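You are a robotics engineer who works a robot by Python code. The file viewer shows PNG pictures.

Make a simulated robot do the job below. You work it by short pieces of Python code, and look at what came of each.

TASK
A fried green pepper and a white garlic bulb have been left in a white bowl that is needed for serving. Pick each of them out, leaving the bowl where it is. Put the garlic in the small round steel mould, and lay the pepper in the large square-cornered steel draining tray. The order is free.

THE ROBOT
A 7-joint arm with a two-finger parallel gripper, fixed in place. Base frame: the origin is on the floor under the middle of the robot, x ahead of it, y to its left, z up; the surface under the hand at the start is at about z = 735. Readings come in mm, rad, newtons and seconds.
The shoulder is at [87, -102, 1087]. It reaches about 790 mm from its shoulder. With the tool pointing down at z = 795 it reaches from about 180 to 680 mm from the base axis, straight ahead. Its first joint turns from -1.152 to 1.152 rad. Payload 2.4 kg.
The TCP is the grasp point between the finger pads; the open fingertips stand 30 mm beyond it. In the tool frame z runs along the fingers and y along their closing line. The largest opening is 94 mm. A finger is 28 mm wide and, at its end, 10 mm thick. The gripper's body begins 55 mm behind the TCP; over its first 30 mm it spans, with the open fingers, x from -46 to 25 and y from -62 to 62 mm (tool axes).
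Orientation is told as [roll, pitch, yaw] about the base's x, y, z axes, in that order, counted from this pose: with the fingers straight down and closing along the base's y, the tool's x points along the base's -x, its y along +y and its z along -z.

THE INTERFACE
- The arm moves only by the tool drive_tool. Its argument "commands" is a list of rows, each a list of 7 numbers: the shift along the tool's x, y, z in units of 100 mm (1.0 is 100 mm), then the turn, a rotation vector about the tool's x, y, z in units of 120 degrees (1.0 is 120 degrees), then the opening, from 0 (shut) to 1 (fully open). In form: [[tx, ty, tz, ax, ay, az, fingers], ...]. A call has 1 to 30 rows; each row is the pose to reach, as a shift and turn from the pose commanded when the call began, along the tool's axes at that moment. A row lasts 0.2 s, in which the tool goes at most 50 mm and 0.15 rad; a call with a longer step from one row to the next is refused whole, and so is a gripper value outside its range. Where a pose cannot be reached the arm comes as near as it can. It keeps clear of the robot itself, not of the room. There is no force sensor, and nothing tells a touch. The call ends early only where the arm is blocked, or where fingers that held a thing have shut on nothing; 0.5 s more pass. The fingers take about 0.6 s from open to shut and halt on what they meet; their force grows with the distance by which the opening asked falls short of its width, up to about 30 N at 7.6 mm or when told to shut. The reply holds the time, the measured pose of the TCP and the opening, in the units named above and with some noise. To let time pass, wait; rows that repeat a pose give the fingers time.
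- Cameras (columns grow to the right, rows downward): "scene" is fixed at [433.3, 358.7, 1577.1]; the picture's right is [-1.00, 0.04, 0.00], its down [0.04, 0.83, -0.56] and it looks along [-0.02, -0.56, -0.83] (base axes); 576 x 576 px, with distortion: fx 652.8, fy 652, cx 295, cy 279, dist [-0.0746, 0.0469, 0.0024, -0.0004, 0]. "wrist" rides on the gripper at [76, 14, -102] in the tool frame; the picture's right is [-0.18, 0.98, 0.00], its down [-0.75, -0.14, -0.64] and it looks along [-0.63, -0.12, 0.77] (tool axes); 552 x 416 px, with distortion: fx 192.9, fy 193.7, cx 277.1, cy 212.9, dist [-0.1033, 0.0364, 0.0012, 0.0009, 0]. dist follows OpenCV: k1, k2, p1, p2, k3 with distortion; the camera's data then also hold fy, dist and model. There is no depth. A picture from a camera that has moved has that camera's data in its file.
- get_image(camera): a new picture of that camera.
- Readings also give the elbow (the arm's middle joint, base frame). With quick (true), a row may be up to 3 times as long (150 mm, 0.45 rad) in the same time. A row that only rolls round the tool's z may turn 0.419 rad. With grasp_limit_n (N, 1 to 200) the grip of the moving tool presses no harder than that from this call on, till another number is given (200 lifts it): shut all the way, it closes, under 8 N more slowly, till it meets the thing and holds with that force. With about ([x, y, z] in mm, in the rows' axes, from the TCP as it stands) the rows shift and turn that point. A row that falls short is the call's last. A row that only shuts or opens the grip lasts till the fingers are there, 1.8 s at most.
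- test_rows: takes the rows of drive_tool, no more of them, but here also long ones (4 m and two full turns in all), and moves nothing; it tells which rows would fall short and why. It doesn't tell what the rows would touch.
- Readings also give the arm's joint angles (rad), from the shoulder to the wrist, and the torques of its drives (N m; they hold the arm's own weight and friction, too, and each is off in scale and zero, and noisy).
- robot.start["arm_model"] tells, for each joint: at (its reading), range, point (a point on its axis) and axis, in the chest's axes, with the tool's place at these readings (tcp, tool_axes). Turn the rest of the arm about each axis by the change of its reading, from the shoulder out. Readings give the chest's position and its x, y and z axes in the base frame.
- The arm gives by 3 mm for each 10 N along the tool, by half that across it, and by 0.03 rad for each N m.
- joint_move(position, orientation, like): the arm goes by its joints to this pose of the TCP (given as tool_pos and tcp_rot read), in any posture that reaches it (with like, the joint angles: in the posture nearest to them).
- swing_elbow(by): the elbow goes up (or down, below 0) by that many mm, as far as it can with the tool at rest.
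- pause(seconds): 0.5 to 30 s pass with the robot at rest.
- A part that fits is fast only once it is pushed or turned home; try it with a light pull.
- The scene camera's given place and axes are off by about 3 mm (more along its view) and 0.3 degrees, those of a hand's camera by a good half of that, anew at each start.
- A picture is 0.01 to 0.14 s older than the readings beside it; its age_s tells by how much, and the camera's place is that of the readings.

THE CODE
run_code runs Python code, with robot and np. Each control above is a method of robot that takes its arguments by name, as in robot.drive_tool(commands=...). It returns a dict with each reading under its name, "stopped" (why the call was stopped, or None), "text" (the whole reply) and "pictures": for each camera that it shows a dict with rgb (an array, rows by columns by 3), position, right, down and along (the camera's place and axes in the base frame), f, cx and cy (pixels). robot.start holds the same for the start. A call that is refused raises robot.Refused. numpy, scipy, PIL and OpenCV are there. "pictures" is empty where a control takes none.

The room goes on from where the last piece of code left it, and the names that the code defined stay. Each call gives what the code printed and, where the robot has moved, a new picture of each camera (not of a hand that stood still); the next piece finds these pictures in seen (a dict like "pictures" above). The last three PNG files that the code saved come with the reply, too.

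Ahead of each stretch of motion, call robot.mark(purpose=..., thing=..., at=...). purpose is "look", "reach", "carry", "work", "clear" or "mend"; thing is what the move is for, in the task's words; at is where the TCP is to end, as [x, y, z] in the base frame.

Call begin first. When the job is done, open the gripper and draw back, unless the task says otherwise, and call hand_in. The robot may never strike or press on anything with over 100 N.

Request:
begin()

```text
The code runs in /workdir/runs/start0.
clock: 0.0
tool_pos: [320.8, -258.8, 1047.9]
tcp_rot: [-0.001, -0.001, 0.002]
gripper_width: 94.1
joint angles: [0.867, -0.279, 0.127, 2.173, 0.0, 0.843, -0.588]
joint torques: [0.03, -0.32, -5.21, -3.11, -0.03, 0.06, -0.05]
elbow: [136.4, -138.2, 1407.2]
chest position: [-0.1, -0.2, 1120.1]
chest axes: [[1.0, 0.0, 0.0], [0.0, 1.0, 0.0], [0.0, 0.0, 1.0]]
at 0 s; pictures: scene, wrist
```

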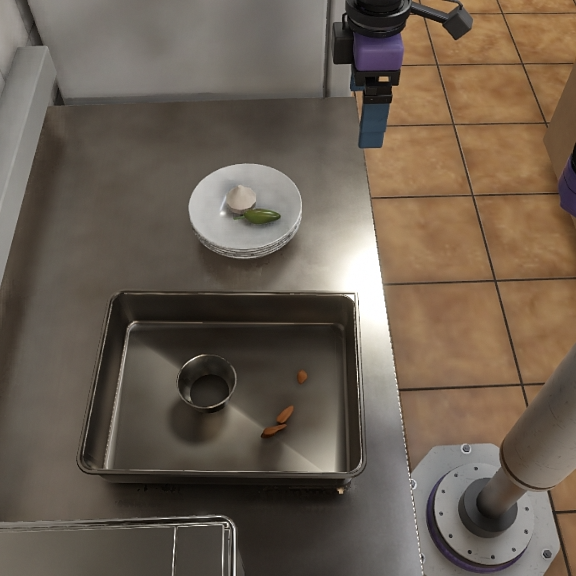

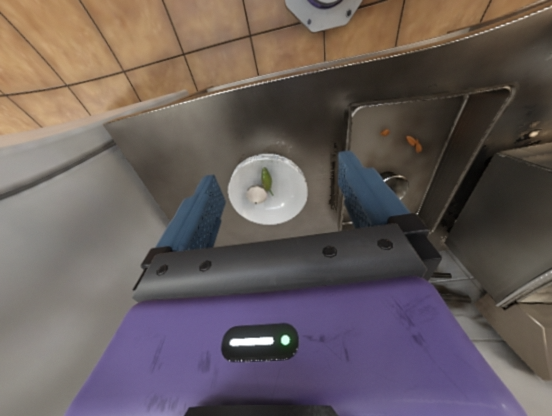

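```python
import cv2
from PIL import Image
s=robot.start
print(s.keys())
for k,v in s.items():
    if k not in('pictures',): print(k,v)
for c,p in s['pictures'].items():
    print(c,{k:v for k,v in p.items() if k!='rgb'})
def crop(p,box,sc,name):
    im=Image.fromarray(p['rgb']).crop(box); im=im.resize((im.width*sc,im.height*sc),Image.BICUBIC); im.save(name)
crop(s['pictures']['scene'],(180,150,310,280),7,'a.png')
crop(s['pictures']['scene'],(60,270,380,510),3,'b.png')
crop(s['pictures']['wrist'],(218,140,318,240),9,'c.png')
```

```text
dict_keys(['stopped', 'text', 'clock', 'tool_pos', 'tcp_rot', 'gripper_width', 'joint angles', 'joint torques', 'elbow', 'chest position', 'chest axes', 'pictures', 'arm_model'])
stopped None
text clock: 0.0
tool_pos: [320.8, -258.8, 1047.9]
tcp_rot: [-0.001, -0.001, 0.002]
gripper_width: 94.1
joint angles: [0.867, -0.279, 0.127, 2.173, 0.0, 0.843, -0.588]
joint torques: [0.03, -0.32, -5.21, -3.11, -0.03, 0.06, -0.05]
elbow: [136.4, -138.2, 1407.2]
chest position: [-0.1, -0.2, 1120.1]
chest axes: [[1.0, 0.0, 0.0], [0.0, 1.0, 0.0], [0.0, 0.0, 1.0]]
clock 0.0
tool_pos [320.8, -258.8, 1047.9]
tcp_rot [-0.001, -0.001, 0.002]
gripper_width 94.1
joint angles [0.867, -0.279, 0.127, 2.173, 0.0, 0.843, -0.588]
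joint torques [0.03, -0.32, -5.21, -3.11, -0.03, 0.06, -0.05]
elbow [136.4, -138.2, 1407.2]
chest position [-0.1, -0.2, 1120.1]
chest axes [[1.0, 0.0, 0.0], [0.0, 1.0, 0.0], [0.0, 0.0, 1.0]]
arm_model {'at': [0.86795, -0.27978, 0.12689, 2.17206, -0.00017, 0.84247, -0.588], 'range': [[-1.11701, 1.11701], [-2.25147, 2.25147], [-1.46608, 2.05949], [0.03491, 2.56563], [-2.86234, 2.86234], [-2.00713, 2.00713], [-3.00197, 3.00197]], 'point': [[0.0, 0.0, -113.0], [86.6, -102.2, -33.0], [86.6, -102.2, 0.0], [139.1, -137.3, 285.5], [207.2, -182.7, 248.0], [320.7, -258.4, 126.4], [320.7, -258.4, 63.4]], 'axis': [[0.0, 0.0, -1.0], [0.0, 0.0, -1.0], [0.5548, 0.832, 0.0], [0.5548, 0.832, 0.0], [0.621, -0.4141, -0.6655], [0.5548, 0.832, -0.0001], [0.0001, -0.0001, -1.0]], 'slides': [False, False, False, False, False, False, False], 'tcp': [320.7, -258.4, -71.6], 'tool_axes': [[-1.0, 0.0, -0.0001], [0.0, 1.0, -0.0001], [0.0001, -0.0001, -1.0]]}
scene {'position': array([ 433.3,  358.7, 1577.1]), 'right': array([-0.999 ,  0.0437,  0.    ]), 'down': array([ 0.0361,  0.8258, -0.5628]), 'along': array([-0.0246, -0.5623, -0.8266]), 'f': 652.8, 'cx': 295.0, 'cy': 279.0, 'fy': 652.0, 'dist': array([-0.0746,  0.0469,  0.0024, -0.0004,  0.    ]), 'model': 'radial', 'age_s': 0.103}
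wrist {'position': array([ 244.8, -243.9, 1149.9]), 'right': array([ 1.845e-01,  9.828e-01, -5.000e-04]), 'down': array([ 0.7534, -0.1412,  0.6423]), 'along': array([ 0.6312, -0.1189, -0.7666]), 'f': 192.9, 'cx': 277.1, 'cy': 212.9, 'fy': 193.7, 'dist': array([-0.1033,  0.0364,  0.0012,  0.0009,  0.    ]), 'model': 'radial', 'age_s': 0.037}
at 0 s; pictures: a.png, b.png, c.png
```

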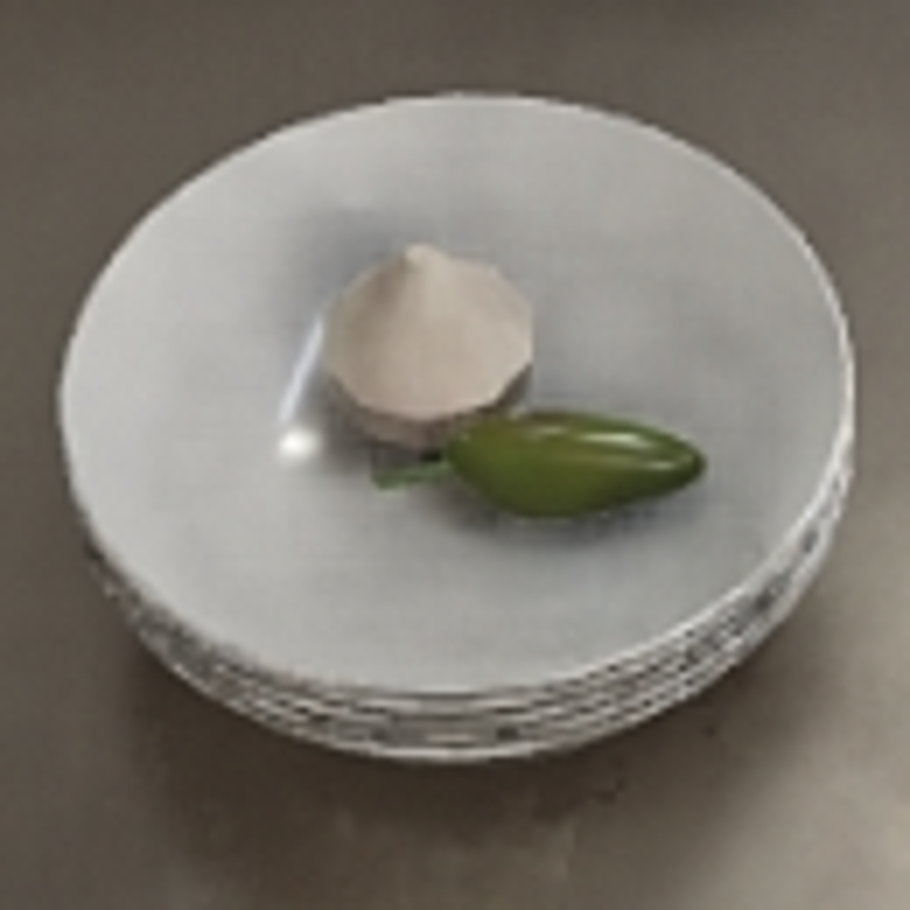

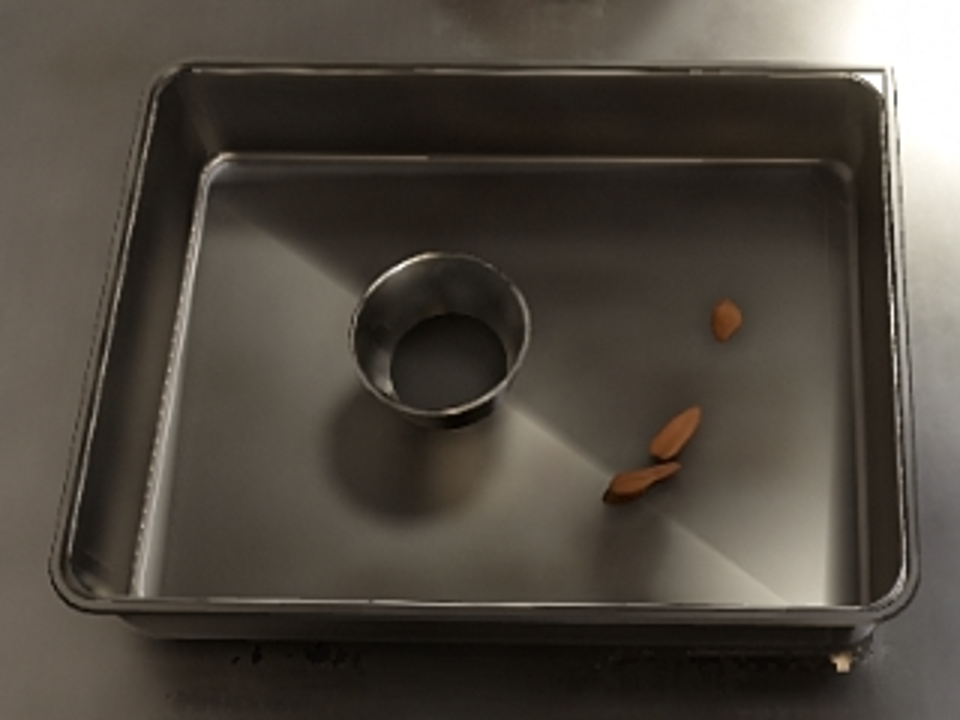

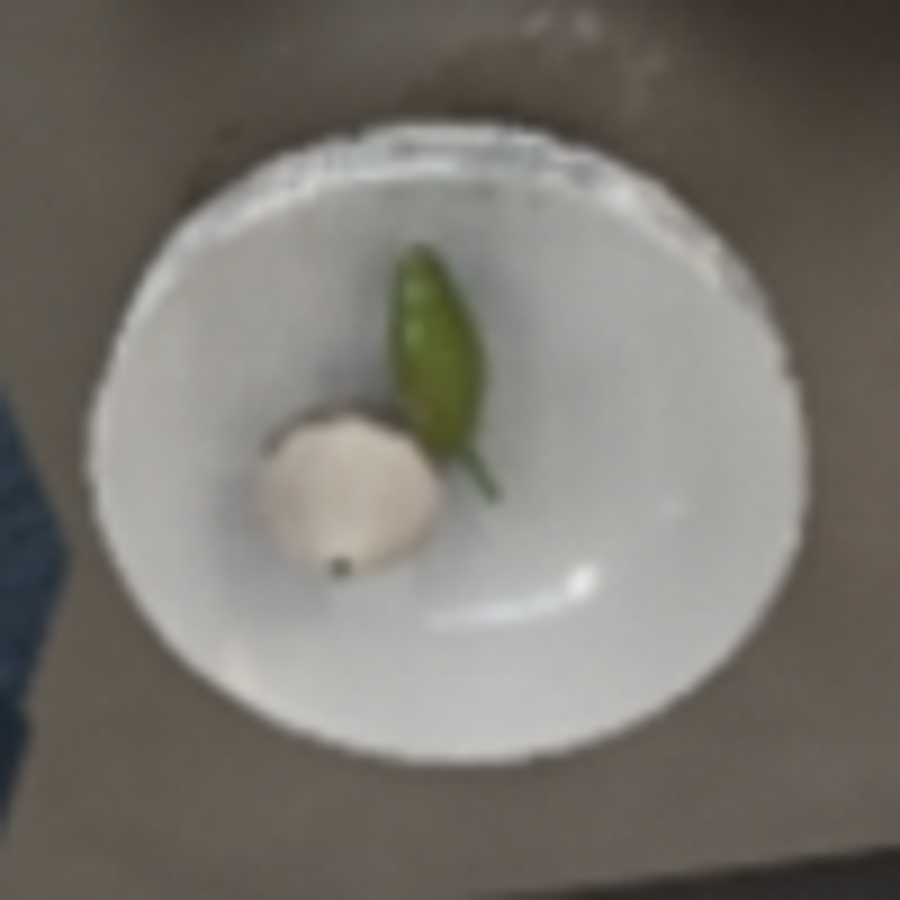

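```python
from scipy.spatial.transform import Rotation as Rot
from scipy.optimize import least_squares
np.set_printoptions(precision=2,suppress=True)
def Kof(p): return np.array([[p['f'],0,p['cx']],[0,p['fy'],p['cy']],[0,0,1.]])
def Rof(p): return np.array([p['right'],p['down'],p['along']])
def ray(p,uv):
    n=cv2.undistortPointsIter(np.array([[uv]],float),Kof(p),np.array(p['dist']),None,None,(3,100,1e-9))[0,0]
    d=Rof(p).T@np.array([n[0],n[1],1.]); return np.array(p['position']),d/np.linalg.norm(d)
def proj(p,X):
    X=np.atleast_2d(X).astype(float); Xc=(X-np.array(p['position']))@Rof(p).T
    return cv2.projectPoints(Xc,np.zeros(3),np.zeros(3),Kof(p),np.array(p['dist']))[0][:,0]
def onz(p,uv,z):
    o,d=ray(p,uv); return o+d*(z-o[2])/d[2]
def tri(*obs):
    A=np.zeros((3,3));b=np.zeros(3);rs=[]
    for p,uv in obs:
        o,d=ray(p,uv);M=np.eye(3)-np.outer(d,d);A+=M;b+=M@o;rs.append((M,o))
    X=np.linalg.solve(A,b);return X,[round(float(np.linalg.norm(M@(X-o))),1) for M,o in rs]
S0=s['pictures']['scene'];W0=s['pictures']['wrist']
def cp(box,sc): return lambda x,y:(box[0]+(x+.5)/sc-.5,box[1]+(y+.5)/sc-.5)
a=cp((180,150),7);b=cp((60,270),3);c=cp((218,140),9)
print('garlic tip',tri((S0,a(415,247)),(W0,c(341,568))))
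print('garlic ctr',tri((S0,a(428,345)),(W0,c(350,490))))
print('pep tip',tri((S0,a(706,463)),(W0,c(415,243))))
print('pep base',tri((S0,a(447,463)),(W0,c(460,455))))
print('pep stem',tri((S0,a(375,482)),(W0,c(497,500))))
print('pep ctr',tri((S0,a(560,463)),(W0,c(438,360))))
def fitcircle(obs,x0):
    def f(x):
        r=[]
        for p,uv in obs:
            P=onz(p,uv,x[2]); r.append(np.hypot(*(P[:2]-x[:2]))-x[3])
        return r
    o=least_squares(f,x0);return o.x,np.array(o.fun)
obs=[(S0,a(*q)) for q in [(60,400),(470,93),(853,390),(450,692),(200,170),(750,183),(170,610),(750,585)]]+[(W0,c(*q)) for q in [(88,460),(450,765),(806,480),(200,670),(700,680),(450,160),(250,215),(680,235)]]
print('bowl rim',fitcircle(obs,[480,-250,800,90]))
crop(W0,(330,70,530,250),5,'c.png')
crop(S0,(165,340,255,430),10,'b.png')
```

```text
garlic tip (array([ 488.63, -340.11,  813.13]), [3.9, 3.9])
garlic ctr (array([ 488.  , -340.33,  780.1 ]), [3.6, 3.6])
pep tip (array([ 425.32, -308.23,  774.29]), [2.7, 2.7])
pep base (array([ 484.59, -310.01,  775.45]), [2.3, 2.3])
pep stem (array([ 500.35, -303.8 ,  776.15]), [3.1, 3.1])
pep ctr (array([ 458.41, -310.31,  772.97]), [3.1, 3.1])
bowl rim (array([ 479.86, -311.81,  802.63,   87.64]), array([ 3.1 ,  2.77, -1.79, -2.12,  4.79, -0.01,  0.52, -2.65, -1.99,
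       -2.75,  1.07, -4.93, -1.89,  2.86, -0.52,  3.53]))
at 0 s; pictures: c.png, b.png
```

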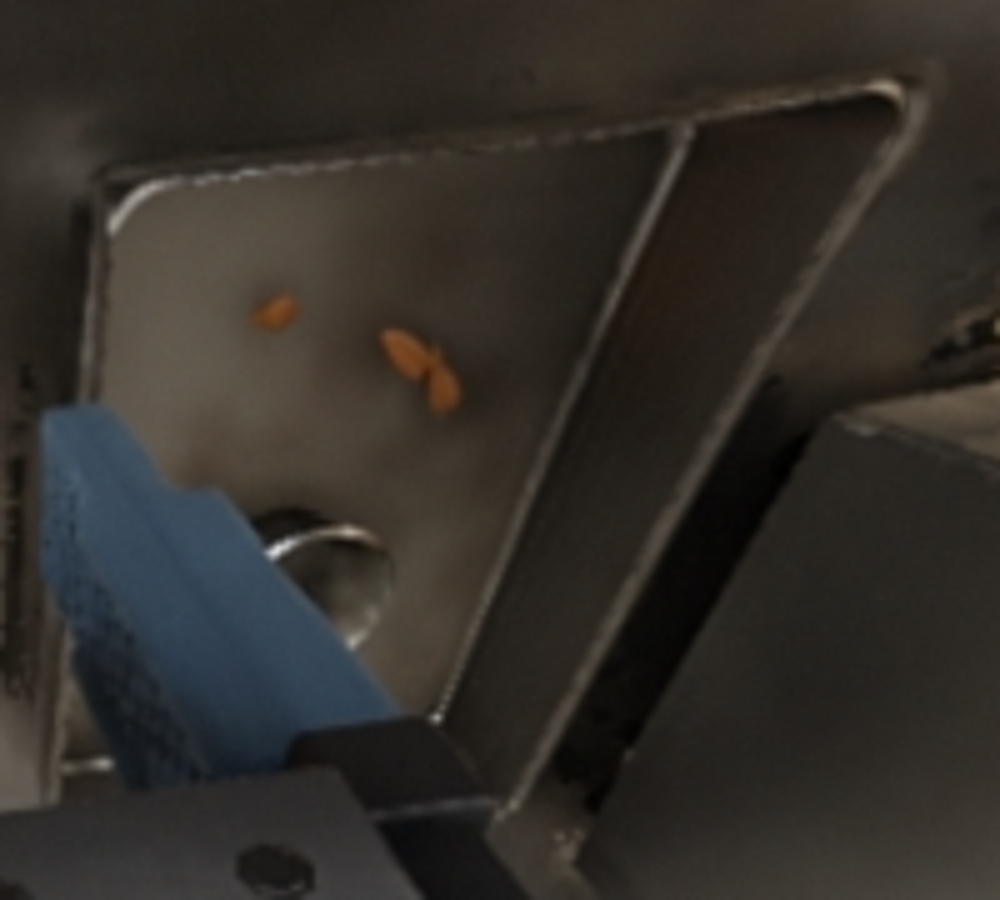

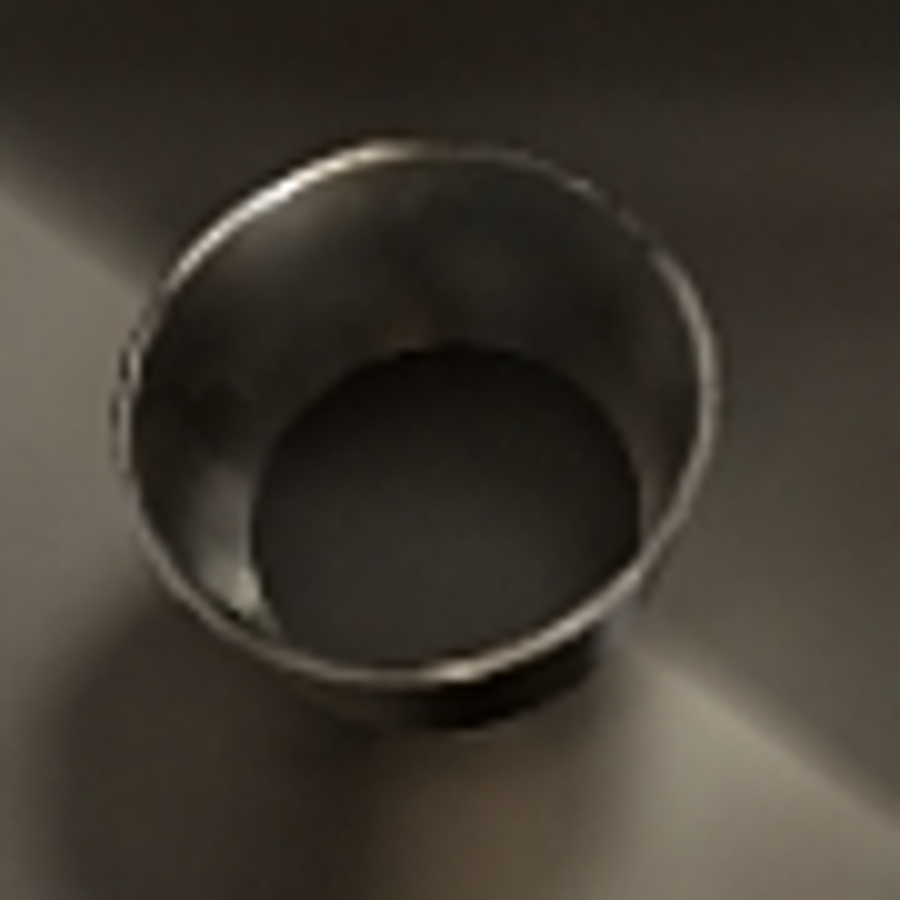

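```python
b2=cp((165,340),10);c2=cp((330,70),5)
rimS=[(S0,b2(*q)) for q in [(122,420),(420,148),(712,390),(420,678),(215,240),(650,245),(200,612),(620,590)]]
rimW=[(W0,c2(*q)) for q in [(275,552),(340,530),(393,575),(352,645),(380,545)]]
print('mould rim',fitcircle(rimS+rimW,[540,-30,790,40]))
for z in (770,780,790,800):
    P=np.array([onz(p,uv,z) for p,uv in rimS]); 
    o=least_squares(lambda x:np.hypot(P[:,0]-x[0],P[:,1]-x[1])-x[2],[540,-30,40]);print(z,o.x)
bot=[b2(*q) for q in [(252,530),(450,345),(640,510),(300,410),(590,395),(280,620)]]
for z in (737,742):
    P=np.array([onz(S0,uv,z) for uv in bot]); 
    o=least_squares(lambda x:np.hypot(P[:,0]-x[0],P[:,1]-x[1])-x[2],[540,-30,40]);print('bot',z,o.x)
print('almond',tri((S0,b(726,320)),(W0,c2(275,313))))
print('almond2',tri((S0,b(676,434)),(W0,c2(405,352))))
print('tray corner',tri((S0,b(893,66)),(W0,c2(100,172))))
print('tray corner',tri((S0,b(905,603)),(W0,c2(915,85))))
for q in [(180,65),(893,66),(915,610),(50,600)]: print(onz(S0,b(*q),805))
for q in [(210,160),(850,165),(865,600),(135,595)]: print('floor',onz(S0,b(*q),738))
print('table corner',tri((S0,(355,97)),(W0,(104,124))))
print('garlic width',onz(S0,a(324,350),785),onz(S0,a(535,345),785),onz(W0,c(260,490),785),onz(W0,c(442,490),785))
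print('pepper width',onz(W0,c(392,365),775),onz(W0,c(485,355),775))
crop(S0,(320,0,480,160),6,'a.png')
```

```text
mould rim (array([534.78, -24.92, 777.88,  39.71]), array([ 0.81,  0.37, -0.99, -1.53,  0.18, -1.32,  0.12, -1.89, -0.22,
        2.2 ,  1.26, -0.98,  1.97]))
770 [536.85 -29.33  39.58]
780 [535.56 -24.52  39.09]
790 [534.28 -19.71  38.6 ]
800 [533.   -14.9   38.11]
bot 737 [536.43 -28.28  26.96]
bot 742 [535.81 -25.97  26.8 ]
almond (array([405.45, -43.2 , 741.52]), [0.9, 0.9])
almond2 (array([430.33,  14.66, 745.7 ]), [1.6, 1.6])
tray corner (array([ 323.18, -139.36,  807.3 ]), [0.5, 0.5])
tray corner (array([343.64, 113.47, 802.36]), [0.9, 0.9])
[ 659.89 -156.41  805.  ]
[ 323.27 -141.04  805.  ]
[339.34 117.59 805.  ]
[685.65  99.56 805.  ]
floor [ 658.39 -143.58  738.  ]
floor [ 340.7  -126.95  738.  ]
floor [352.46  91.24 738.  ]
floor [670.39  76.14 738.  ]
table corner (array([ 274.83, -614.34,  752.  ]), [2.7, 2.7])
garlic width [ 513.83 -339.33  785.  ] [ 465.46 -338.62  785.  ] [ 477.03 -359.12  785.  ] [ 485.72 -313.57  785.  ]
pepper width [ 453.59 -319.55  775.  ] [ 455.13 -296.35  775.  ]
at 0 s; pictures: a.png
```

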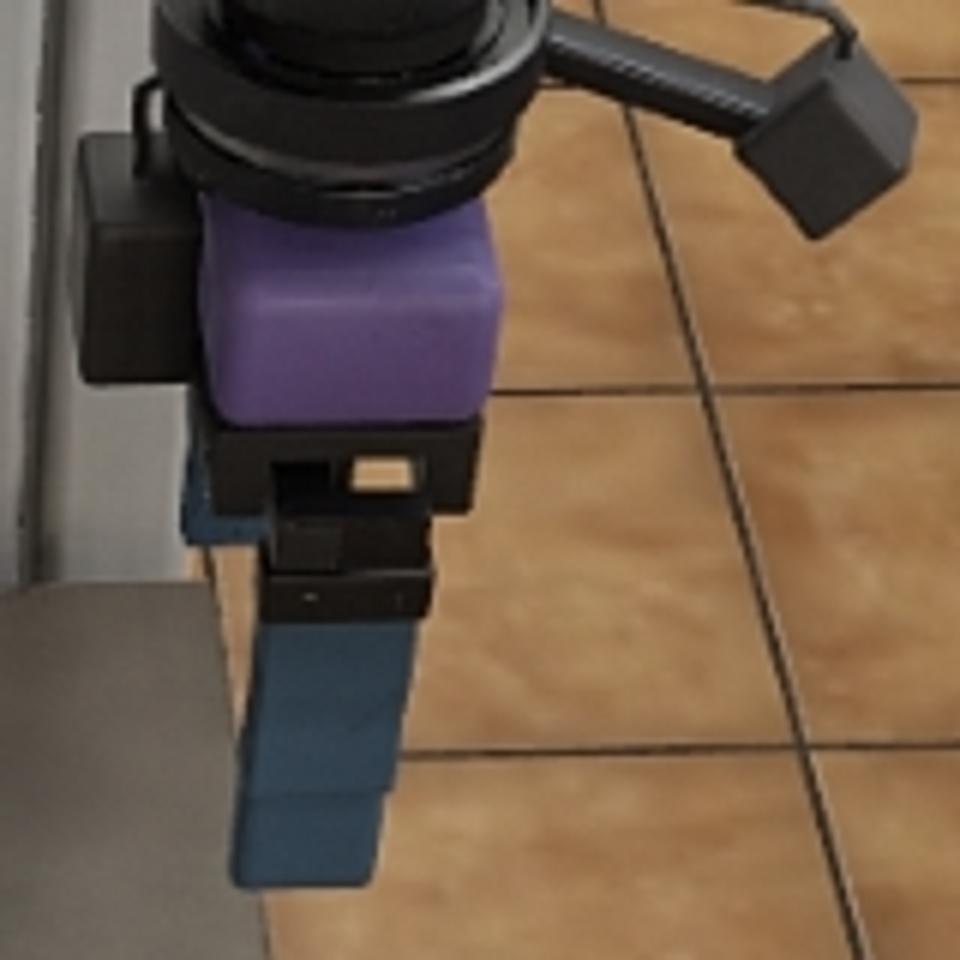

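```python
R0=np.diag([-1.,1,-1])
def Rt(yaw,pitch=0,roll=0): return Rot.from_euler('xyz',[roll,pitch,yaw],degrees=True).as_matrix()@R0
cmd={'p':np.array([320.7,-258.5,1048.2]),'R':Rt(0),'g':1.0}
def torows(poses):
    rows=[]
    for p,R,g in poses:
        t=cmd['R'].T@(np.array(p)-cmd['p'])/100
        rv=Rot.from_matrix(cmd['R'].T@R).as_rotvec()/np.radians(120)
        rows.append([*map(float,t),*map(float,rv),float(np.clip(g,0,1))])
    return rows
def ease(u): return 0.5-0.5*np.cos(np.pi*u)
def line(p,R=None,g=None,n=None,vmax=42,wmax=0.135):
    p=np.array(p,float);R=cmd['R'] if R is None else R;g=cmd['g'] if g is None else g
    rv=Rot.from_matrix(cmd['R'].T@R).as_rotvec()
    if n is None: n=int(max(2,np.ceil(np.pi/2*max(np.linalg.norm(p-cmd['p'])/vmax,np.linalg.norm(rv)/wmax))))
    return [(cmd['p']+(p-cmd['p'])*e,cmd['R']@Rot.from_rotvec(rv*e).as_matrix(),cmd['g']+(g-cmd['g'])*e) for e in ease(np.arange(1,n+1)/n)]
def run(poses,**kw):
    r=robot.drive_tool(commands=torows(poses),**kw)
    cmd['p'],cmd['R'],cmd['g']=np.array(poses[-1][0],float),poses[-1][1],poses[-1][2]
    print(r['text']);print('stopped',r['stopped'],'cmd',cmd['p']);return r
P=line([487,-339,868],Rt(-65),72/94)
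print(len(P),robot.test_rows(commands=torows(P))['text'])
print(robot.test_rows(commands=torows([([487,-339,868],Rt(-65),.7),([487,-339,805],Rt(-65),.7),([487,-339,900],Rt(-65),.7),([535,-25,900],Rt(-65),.7),([535,-25,805],Rt(-65),.7)]))['text'])
```

```text
14 every row is in reach
every row is in reach
at 0 s; pictures: scene, wrist
```

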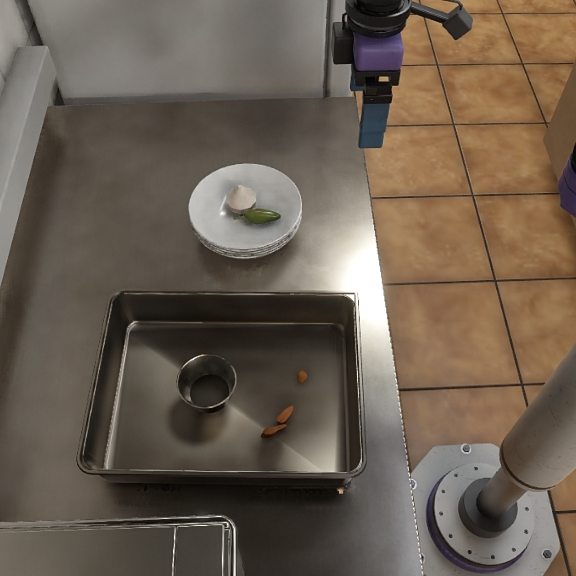

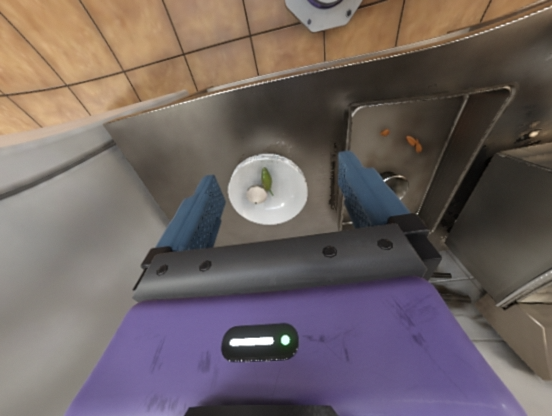

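```python
robot.mark(purpose="reach",thing="white garlic bulb",at=[487,-339,806])
r=run(line([487,-339,868],Rt(-65),68/94))
```

```text
clock: 3.3
tool_pos: [488.6, -339.3, 868.5]
tcp_rot: [0.0, -0.004, -1.134]
gripper_width: 68.0
joint angles: [0.634, -0.035, 1.018, 1.398, -0.003, 0.723, 0.539]
joint torques: [-0.04, -0.46, -10.38, -2.72, -0.02, 0.09, -0.1]
elbow: [321.8, -223.5, 1251.0]
joints allow a turn about the tool's z of: [2.618, -3.665]
chest position: [-0.1, -0.2, 1120.1]
chest axes: [[1.0, 0.0, 0.0], [0.0, 1.0, 0.0], [0.0, 0.0, 1.0]]
stopped None cmd [ 487. -339.  868.]
at 3 s; pictures: scene, wrist
```

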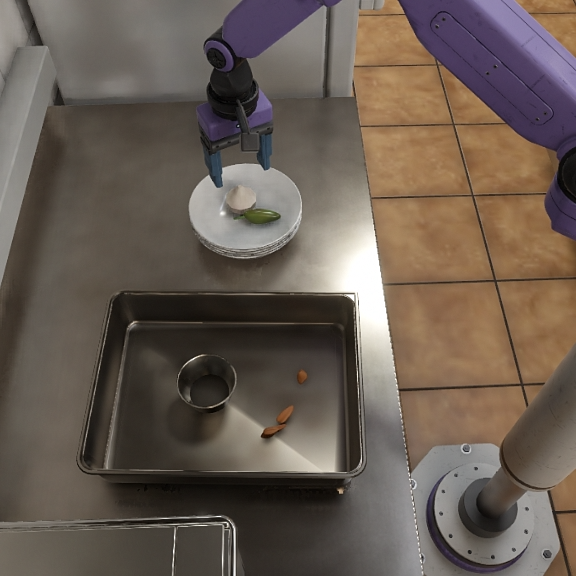

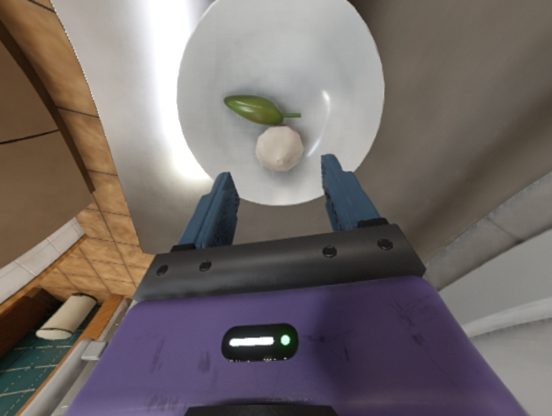

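```python
S1=seen['scene'];W1=seen['wrist'];r1=r
def toolpose(r): return np.array(r['tool_pos']),Rot.from_euler('xyz',r['tcp_rot']).as_matrix()@R0
def fingerpts(r):
    p,R=toolpose(r);w=r['gripper_width']/2
    return np.array([p+R@np.array([x,sg*(w+t),30]) for sg in(-1,1) for x in(-14,14) for t in(0,10)])
def cropm(p,box,sc,name,pts=None):
    im=Image.fromarray(p['rgb']).crop(box); im=np.array(im.resize((im.width*sc,im.height*sc),Image.BICUBIC))
    if pts is not None:
        for u,v in proj(p,pts):
            cv2.circle(im,(int(round((u-box[0]+.5)*sc-.5)),int(round((v-box[1]+.5)*sc-.5))),3,(255,0,0),-1)
    Image.fromarray(im).save(name)
cropm(S1,(190,135,300,245),9,'a.png',fingerpts(r))
cropm(W1,(205,80,355,210),7,'b.png',fingerpts(r))
```

```text
at 3 s; pictures: a.png, b.png
```

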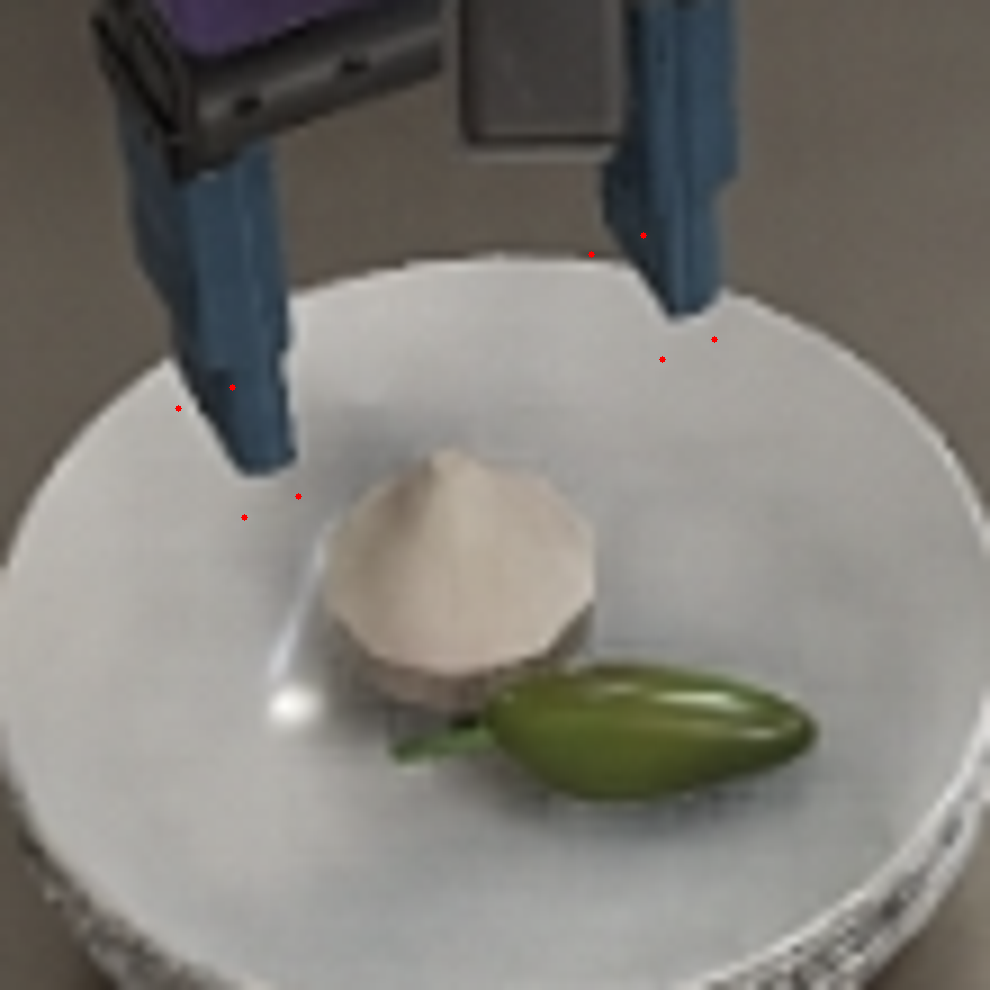

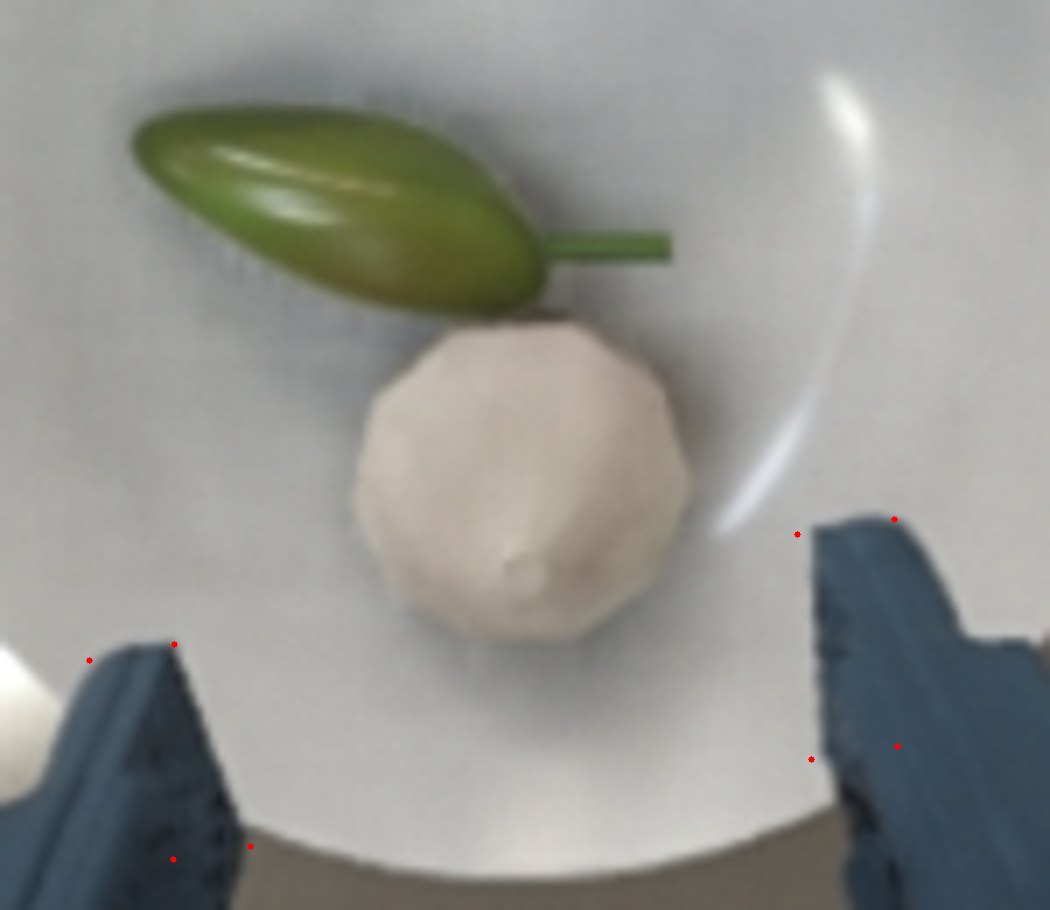

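```python
def corrS(p): q=dict(p);q['cx']=p['cx']+0.7;q['cy']=p['cy']-3.7;return q
def corrW(p): q=dict(p);q['cx']=p['cx']+1.0;q['cy']=p['cy']-0.7;return q
a1=cp((190,135),9);w1=cp((205,80),7)
Sc=corrS(S1);W1c=corrW(W1);W0c=corrW(W0)
for nm,qs,qw,q0 in [('gtip',(445,457),(524,574),(341,568)),('ptip',(818,732),(132,140),(415,243)),('pstem',(392,753),(671,247),(497,500)),('pbase',(487,730),(545,247),(465,452))]:
    print(nm,tri((Sc,a1(*qs)),(W1c,w1(*qw)),(W0c,c(*q0))),tri((Sc,a1(*qs)),(W1c,w1(*qw))),tri((W1c,w1(*qw)),(W0c,c(*q0))),tri((W1,w1(*qw)),(W0,c(*q0))))
for qs,qw in [((592,600),(372,395)),((535,655),(463,325)),((452,677),(578,322)),((372,655),(660,380)),((322,598),(692,485)),((592,530),(352,495))]:
    print(tri((Sc,a1(*qs)),(W1c,w1(*qw))))
V=[(352,495),(372,395),(463,325),(578,322),(660,380),(692,485),(660,578),(575,640),(478,642),(392,590)]
for z in (780,785,790):
    P=np.array([onz(W1c,w1(*q),z) for q in V]);ct=P.mean(0);print(z,ct,np.hypot(*(P-ct)[:,:2].T),np.degrees(np.arctan2((P-ct)[:,1],(P-ct)[:,0])))
obs=[(Sc,a(*q)) for q in [(60,400),(470,93),(853,390),(450,692),(200,170),(750,183),(170,610),(750,585)]]+[(W0c,c(*q)) for q in [(88,460),(450,765),(806,480),(200,670),(700,680),(450,160),(250,215),(680,235)]]+[(W1c,q) for q in [w1(520,880),w1(260,830),w1(820,808),(177,95),(384,85),(352,3),(212,3)]]
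print('bowl rim',fitcircle(obs,[480,-250,800,90]))
cropm(W1,(160,0,400,220),4,'b.png')
```

```text
gtip (array([ 491.54, -341.22,  805.77]), [1.1, 1.6, 0.8]) (array([ 491.08, -337.53,  810.69]), [1.0, 1.0]) (array([ 491.13, -340.99,  805.42]), [1.1, 1.1]) (array([ 491.81, -339.94,  803.25]), [0.1, 0.1])
ptip (array([ 427.87, -309.23,  766.32]), [0.7, 1.4, 1.2]) (array([ 428.25, -307.27,  768.94]), [0.4, 0.4]) (array([ 427.44, -309.16,  766.66]), [1.2, 1.2]) (array([ 427.72, -308.02,  763.8 ]), [0.3, 0.3])
pstem (array([ 503.28, -304.44,  769.76]), [0.9, 1.6, 1.1]) (array([ 503.01, -302.55,  772.45]), [0.9, 0.9]) (array([ 502.65, -304.2 ,  770.12]), [1.3, 1.3]) (array([ 503.95, -303.06,  766.21]), [0.3, 0.3])
pbase (array([ 486.43, -309.1 ,  769.95]), [0.9, 1.9, 1.6]) (array([ 486.2 , -306.71,  773.04]), [0.9, 0.9]) (array([ 485.64, -308.83,  770.93]), [1.7, 1.7]) (array([ 486.61, -307.72,  767.4 ]), [0.7, 0.7])
(array([ 467.15, -329.9 ,  780.53]), [0.8, 0.8])
(array([ 477.35, -317.6 ,  780.3 ]), [0.8, 0.8])
(array([ 492.27, -313.58,  779.71]), [0.6, 0.6])
(array([ 505.89, -318.2 ,  780.7 ]), [1.1, 1.1])
(array([ 515.05, -331.62,  780.89]), [1.0, 1.0])
(array([ 467.01, -343.78,  783.58]), [0.7, 0.7])
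780 [ 490.38 -338.73  780.  ] [25.04 25.52 25.14 25.32 25.2  24.9  25.27 25.89 25.76 25.47] [-164.48  160.46  123.3    87.06   54.67   16.64  -18.86  -56.65  -91.1
 -127.23]
785 [ 489.84 -336.76  785.  ] [24.38 24.85 24.49 24.65 24.54 24.25 24.61 25.21 25.08 24.8 ] [-164.48  160.46  123.3    87.06   54.67   16.64  -18.86  -56.65  -91.1
 -127.23]
790 [ 489.31 -334.8   790.  ] [23.72 24.18 23.83 23.99 23.88 23.6  23.95 24.53 24.41 24.13] [-164.48  160.46  123.3    87.06   54.67   16.64  -18.86  -56.65  -91.1
 -127.23]
bowl rim (array([ 483.48, -311.76,  796.29,   88.58]), array([ 0.39, -0.25, -0.12, -1.11,  1.04, -0.57, -0.38, -0.45,  1.84,
        1.28, -1.67,  0.6 , -1.83,  1.11, -0.45,  0.47, -1.12, -0.72,
       -1.64, -0.81,  0.87,  2.33,  1.21]))
at 3 s; pictures: b.png
```

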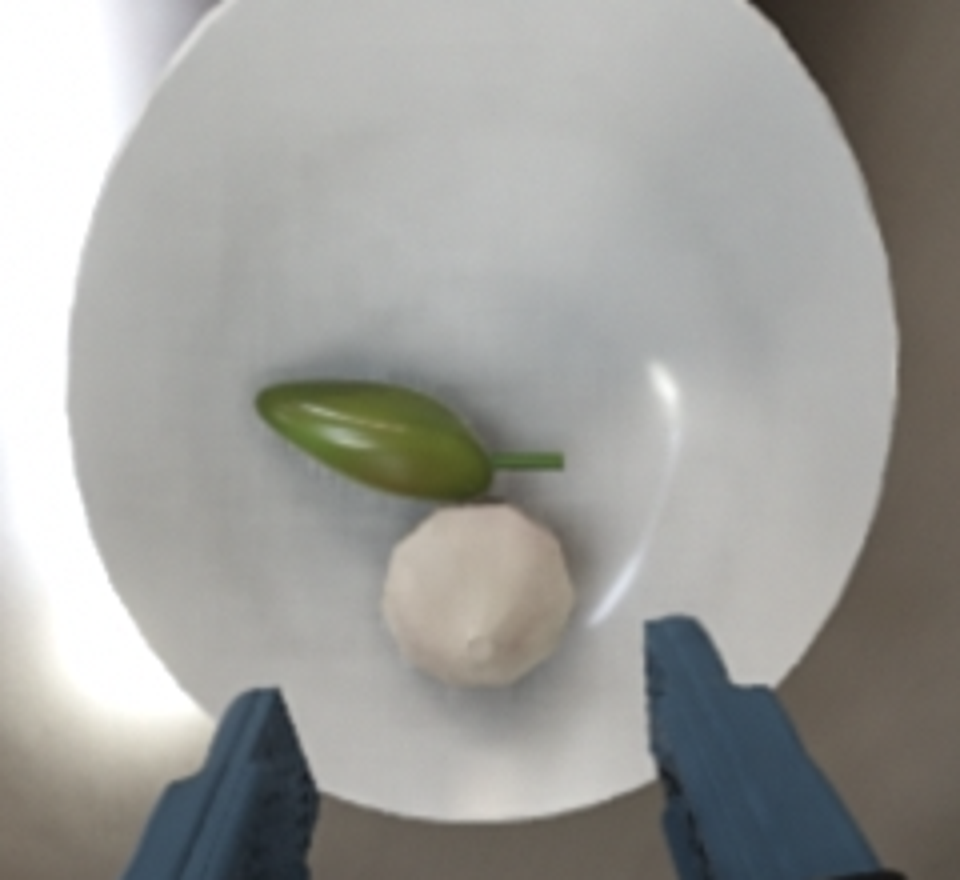

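```python
robot.mark(purpose="reach",thing="white garlic bulb",at=[490.3,-338.8,801])
p0=cmd['p'].copy();tg=np.array([490.3,-338.8,801.]);P=[]
n=7
for i in range(1,n+1):
    e=ease(i/n);e2=ease(min(1,i/4))
    p=p0+(tg-p0)*np.array([e2,e2,e]);P.append((p,Rt(-65+9*e2),(68-9*e2)/94 if False else 59/94))
r=run(P);r2=r
S2=r['pictures']['scene'];W2=r['pictures']['wrist']
cropm(corrS(S2),(190,145,300,255),9,'a.png',fingerpts(r))
cropm(corrW(W2),(190,95,370,255),6,'b.png',fingerpts(r))
```

```text
clock: 5.0
tool_pos: [490.3, -340.0, 803.3]
tcp_rot: [-0.003, -0.002, -0.981]
gripper_width: 58.9
joint angles: [0.641, -0.047, 1.199, 1.307, -0.003, 0.632, 0.391]
joint torques: [-0.36, -0.38, -10.44, -2.13, -0.1, 0.0, 0.0]
elbow: [339.5, -238.7, 1204.2]
joints allow a turn about the tool's z of: [2.618, -3.491]
chest position: [-0.1, -0.2, 1120.1]
chest axes: [[1.0, 0.0, 0.0], [0.0, 1.0, 0.0], [0.0, 0.0, 1.0]]
stopped None cmd [ 490.3 -338.8  801. ]
Traceback (most recent call last):
  File "code8", line 9, in <module>
    S2=r['pictures']['scene'];W2=r['pictures']['wrist']
       ~~~~~~~~~~~~~^^^^^^^^^
KeyError: 'scene'
at 5 s; pictures: scene, wrist
```

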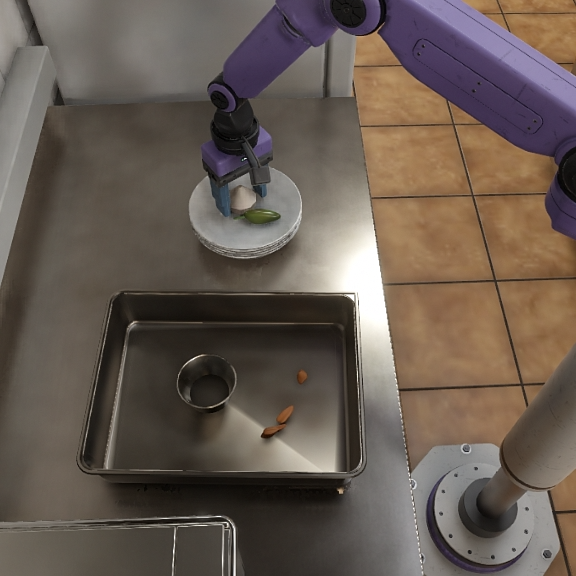

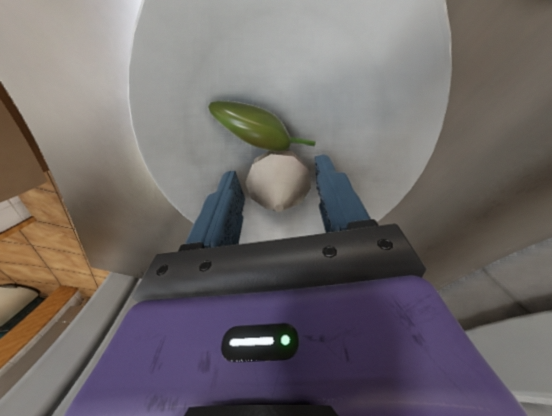

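```python
S2=seen['scene'];W2=seen['wrist']
g=robot.get_image(camera='wrist');print(g['text'])
print(W2['position'])
cropm(corrS(S2),(180,150,310,280),7,'a.png',fingerpts(r))
cropm(corrW(W2),(190,95,370,255),6,'b.png',fingerpts(r))
```

```text
taken
[ 460.3 -267.6  902.8]
at 5 s; pictures: a.png, b.png
```

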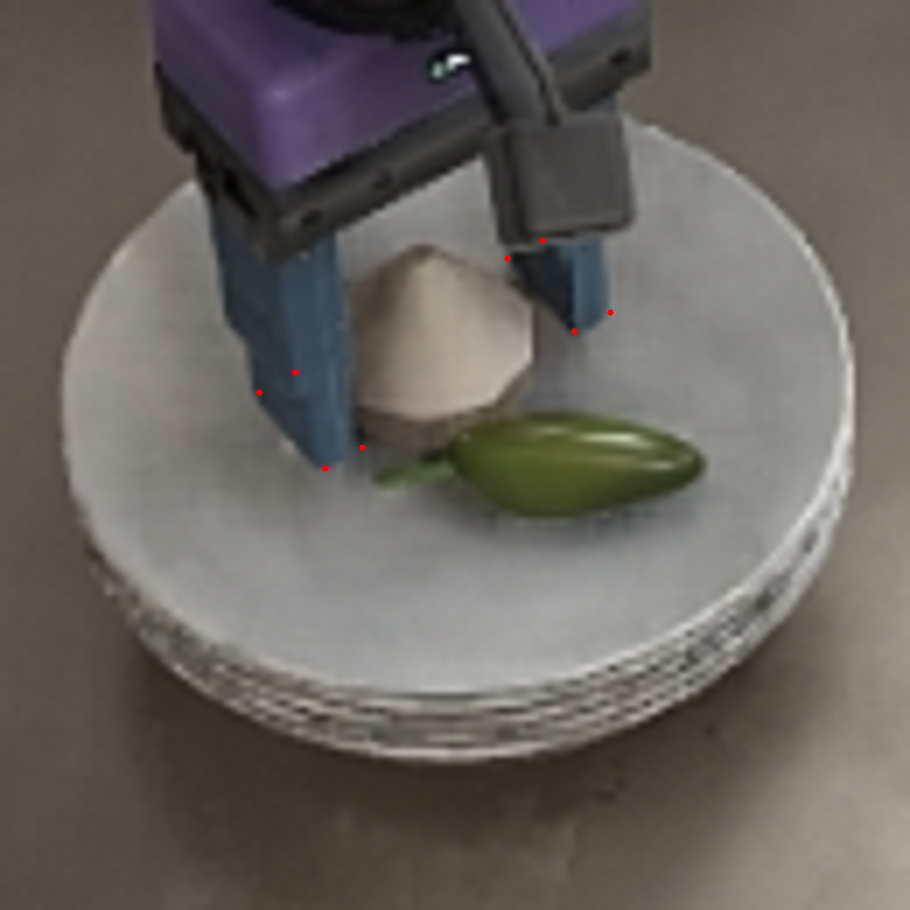

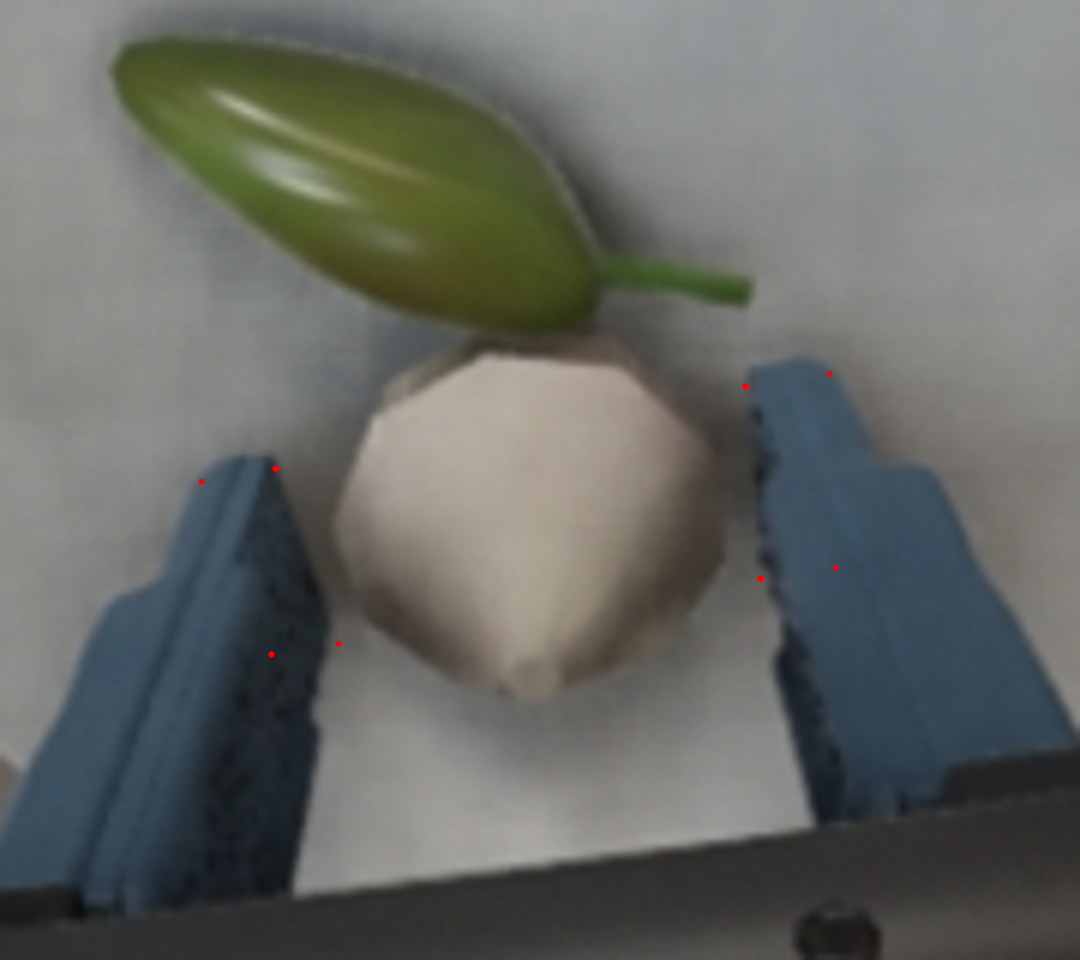

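```python
w2=cp((190,95),6);W2c=corrW(W2)
for nm,q1,q2 in [('v',(372,395),(375,412)),('v',(463,325),(485,353)),('v',(578,322),(622,366)),('v',(660,380),(708,445)),('v',(692,485),(724,550)),('v',(352,495),(333,522)),('gtip',(524,574),(537,680)),('ptip',(132,140),(113,60)),('pstem',(671,247),(751,292)),('pbase',(545,247),(600,268))]:
    print(nm,tri((W1c,w1(*q1)),(W2c,w2(*q2))))
for qs,q2 in [((592,600),(375,412)),((535,655),(485,353)),((452,677),(622,366)),((372,655),(708,445)),((322,598),(724,550)),((445,457),(537,680)),((818,732),(113,60)),((392,753),(751,292))]:
    print(tri((Sc,a1(*qs)),(W2c,w2(*q2))))
rimSc=[(Sc,uv) for p,uv in rimS];rimWc=[(W0c,uv) for p,uv in rimW]
print('mould rim',fitcircle(rimSc+rimWc,[540,-30,790,40]))
for z in (737,740):
    P=np.array([onz(Sc,uv,z) for uv in bot]); 
    o=least_squares(lambda x:np.hypot(P[:,0]-x[0],P[:,1]-x[1])-x[2],[540,-30,40]);print('bot',z,o.x)
```

```text
v (array([ 466.64, -330.89,  777.45]), [0.4, 0.4])
v (array([ 476.41, -318.55,  777.73]), [0.3, 0.3])
v (array([ 492.22, -315.24,  773.89]), [0.3, 0.3])
v (array([ 505.56, -319.39,  776.22]), [0.2, 0.2])
v (array([ 516.26, -334.27,  771.92]), [0.2, 0.2])
v (array([ 466.49, -344.99,  780.81]), [0.2, 0.2])
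gtip (array([ 490.95, -339.08,  806.41]), [0.4, 0.4])
ptip (array([ 426.26, -309.25,  760.59]), [0.1, 0.1])
pstem (array([ 502.51, -302.54,  770.73]), [0.2, 0.2])
pbase (array([ 485.74, -307.66,  768.21]), [0.1, 0.1])
(array([ 467.31, -328.46,  781.97]), [0.6, 0.6])
(array([ 477.14, -318.62,  778.68]), [1.1, 1.1])
(array([ 492.  , -314.29,  778.24]), [1.0, 1.0])
(array([ 506.08, -319.65,  778.07]), [1.4, 1.4])
(array([ 515.02, -332.11,  778.74]), [1.8, 1.8])
(array([ 491.72, -339.49,  807.25]), [1.2, 1.2])
(array([ 428.54, -306.66,  769.49]), [0.0, 0.0])
(array([ 503.05, -302.37,  772.19]), [0.9, 0.9])
mould rim (array([537.25, -22.25, 773.52,  39.21]), array([ 0.26,  0.13,  0.7 , -0.37, -0.57, -0.29,  0.3 , -0.08, -0.17,
        0.42, -0.47,  0.41, -0.26]))
bot 737 [537.24 -22.66  26.86]
bot 740 [536.87 -21.3   26.76]
at 5 s; pictures: none, as the robot has not moved
```

```python
r=run([(cmd['p'],cmd['R'],0.0)],grasp_limit_n=12);r3=r
```

```text
clock: 6.2
tool_pos: [490.3, -339.7, 803.1]
tcp_rot: [-0.003, -0.002, -0.981]
gripper_width: 48.8
joint angles: [0.641, -0.047, 1.199, 1.309, -0.005, 0.632, 0.391]
joint torques: [0.04, -0.26, -10.41, -2.55, -0.04, 0.04, -0.04]
elbow: [339.5, -238.7, 1204.2]
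joints allow a turn about the tool's z of: [2.618, -3.491]
chest position: [-0.1, -0.2, 1120.1]
chest axes: [[1.0, 0.0, 0.0], [0.0, 1.0, 0.0], [0.0, 0.0, 1.0]]
stopped None cmd [ 490.3 -338.8  801. ]
at 6 s; pictures: scene, wrist
```

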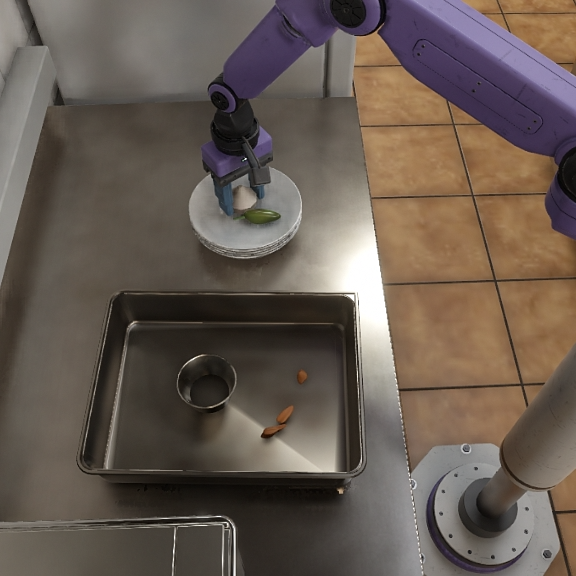

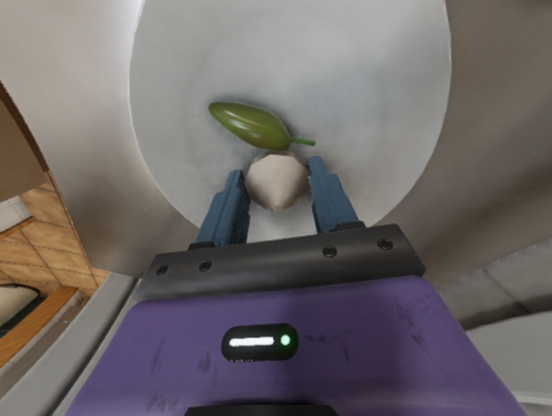

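```python
W3=seen['wrist'];print(W3['position'],W1['position'])
print('fryer corner',tri((Sc,(235,520)),(W0c,(497,152))))
def path(wps,R=None,g=None,rad=45,vmax=42,wmax=0.135,n=None,rspan=(0,1),gspan=(0,1)):
    pts=[cmd['p']]+[np.array(w,float) for w in wps];Q=[pts[0]]
    for i in range(1,len(pts)-1):
        A,B,C=pts[i-1:i+2];la=np.linalg.norm(A-B);lc=np.linalg.norm(C-B)
        ra=min(rad,la*(0.8 if i==1 else .5));rc=min(rad,lc*(0.8 if i==len(pts)-2 else .5))
        A2=B+(A-B)/la*ra;C2=B+(C-B)/lc*rc
        Q+= [(1-t)**2*A2+2*t*(1-t)*B+t*t*C2 for t in np.linspace(0,1,20)]
    Q=np.array(Q+[pts[-1]]);L=np.r_[0,np.cumsum(np.linalg.norm(np.diff(Q,axis=0),axis=1))]
    R=cmd['R'] if R is None else R;g=cmd['g'] if g is None else g
    rv=Rot.from_matrix(cmd['R'].T@R).as_rotvec()
    if n is None: n=int(max(2,np.ceil(np.pi/2*max(L[-1]/vmax,np.linalg.norm(rv)/wmax/(rspan[1]-rspan[0])))))
    out=[]
    for u in np.arange(1,n+1)/n:
        p=np.array([np.interp(ease(u)*L[-1],L,Q[:,k]) for k in range(3)])
        er=ease(np.clip((u-rspan[0])/(rspan[1]-rspan[0]),0,1));eg=np.clip((u-gspan[0])/(gspan[1]-gspan[0]),0,1)
        out.append((p,cmd['R']@Rot.from_rotvec(rv*er).as_matrix(),cmd['g']+(g-cmd['g'])*eg))
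    return out
robot.mark(purpose="carry",thing="white garlic bulb",at=[537,-22,803])
P=path([[490.3,-338.8,880],[537,-22,880],[537,-22,832]],rad=50)
print(len(P))
r=run(P);r4=r
```

```text
[ 460.3 -267.3  902.7] [ 469.9 -263.7  970.8]
fryer corner (array([482.68, 170.91, 785.88]), [14.5, 14.5])
16
clock: 8.0
tool_pos: [501.0, -267.8, 882.0]
tcp_rot: [-0.002, 0.002, -0.979]
gripper_width: 38.5
joint angles: [0.55, -0.077, 0.922, 1.555, -0.003, 0.667, 0.51]
joint torques: [0.12, -0.19, -9.34, -2.91, -0.07, 0.14, -0.04]
elbow: [334.3, -181.1, 1275.7]
joints allow a turn about the tool's z of: [2.618, -3.665]
chest position: [-0.1, -0.2, 1120.1]
chest axes: [[1.0, 0.0, 0.0], [0.0, 1.0, 0.0], [0.0, 0.0, 1.0]]
stopped in row 7: the held thing left the tool; the commanded pose is now the measured one
stopped stopped in row 7: the held thing left the tool; the commanded pose is now the measured one cmd [537. -22. 832.]
at 8 s; pictures: scene, wrist
```

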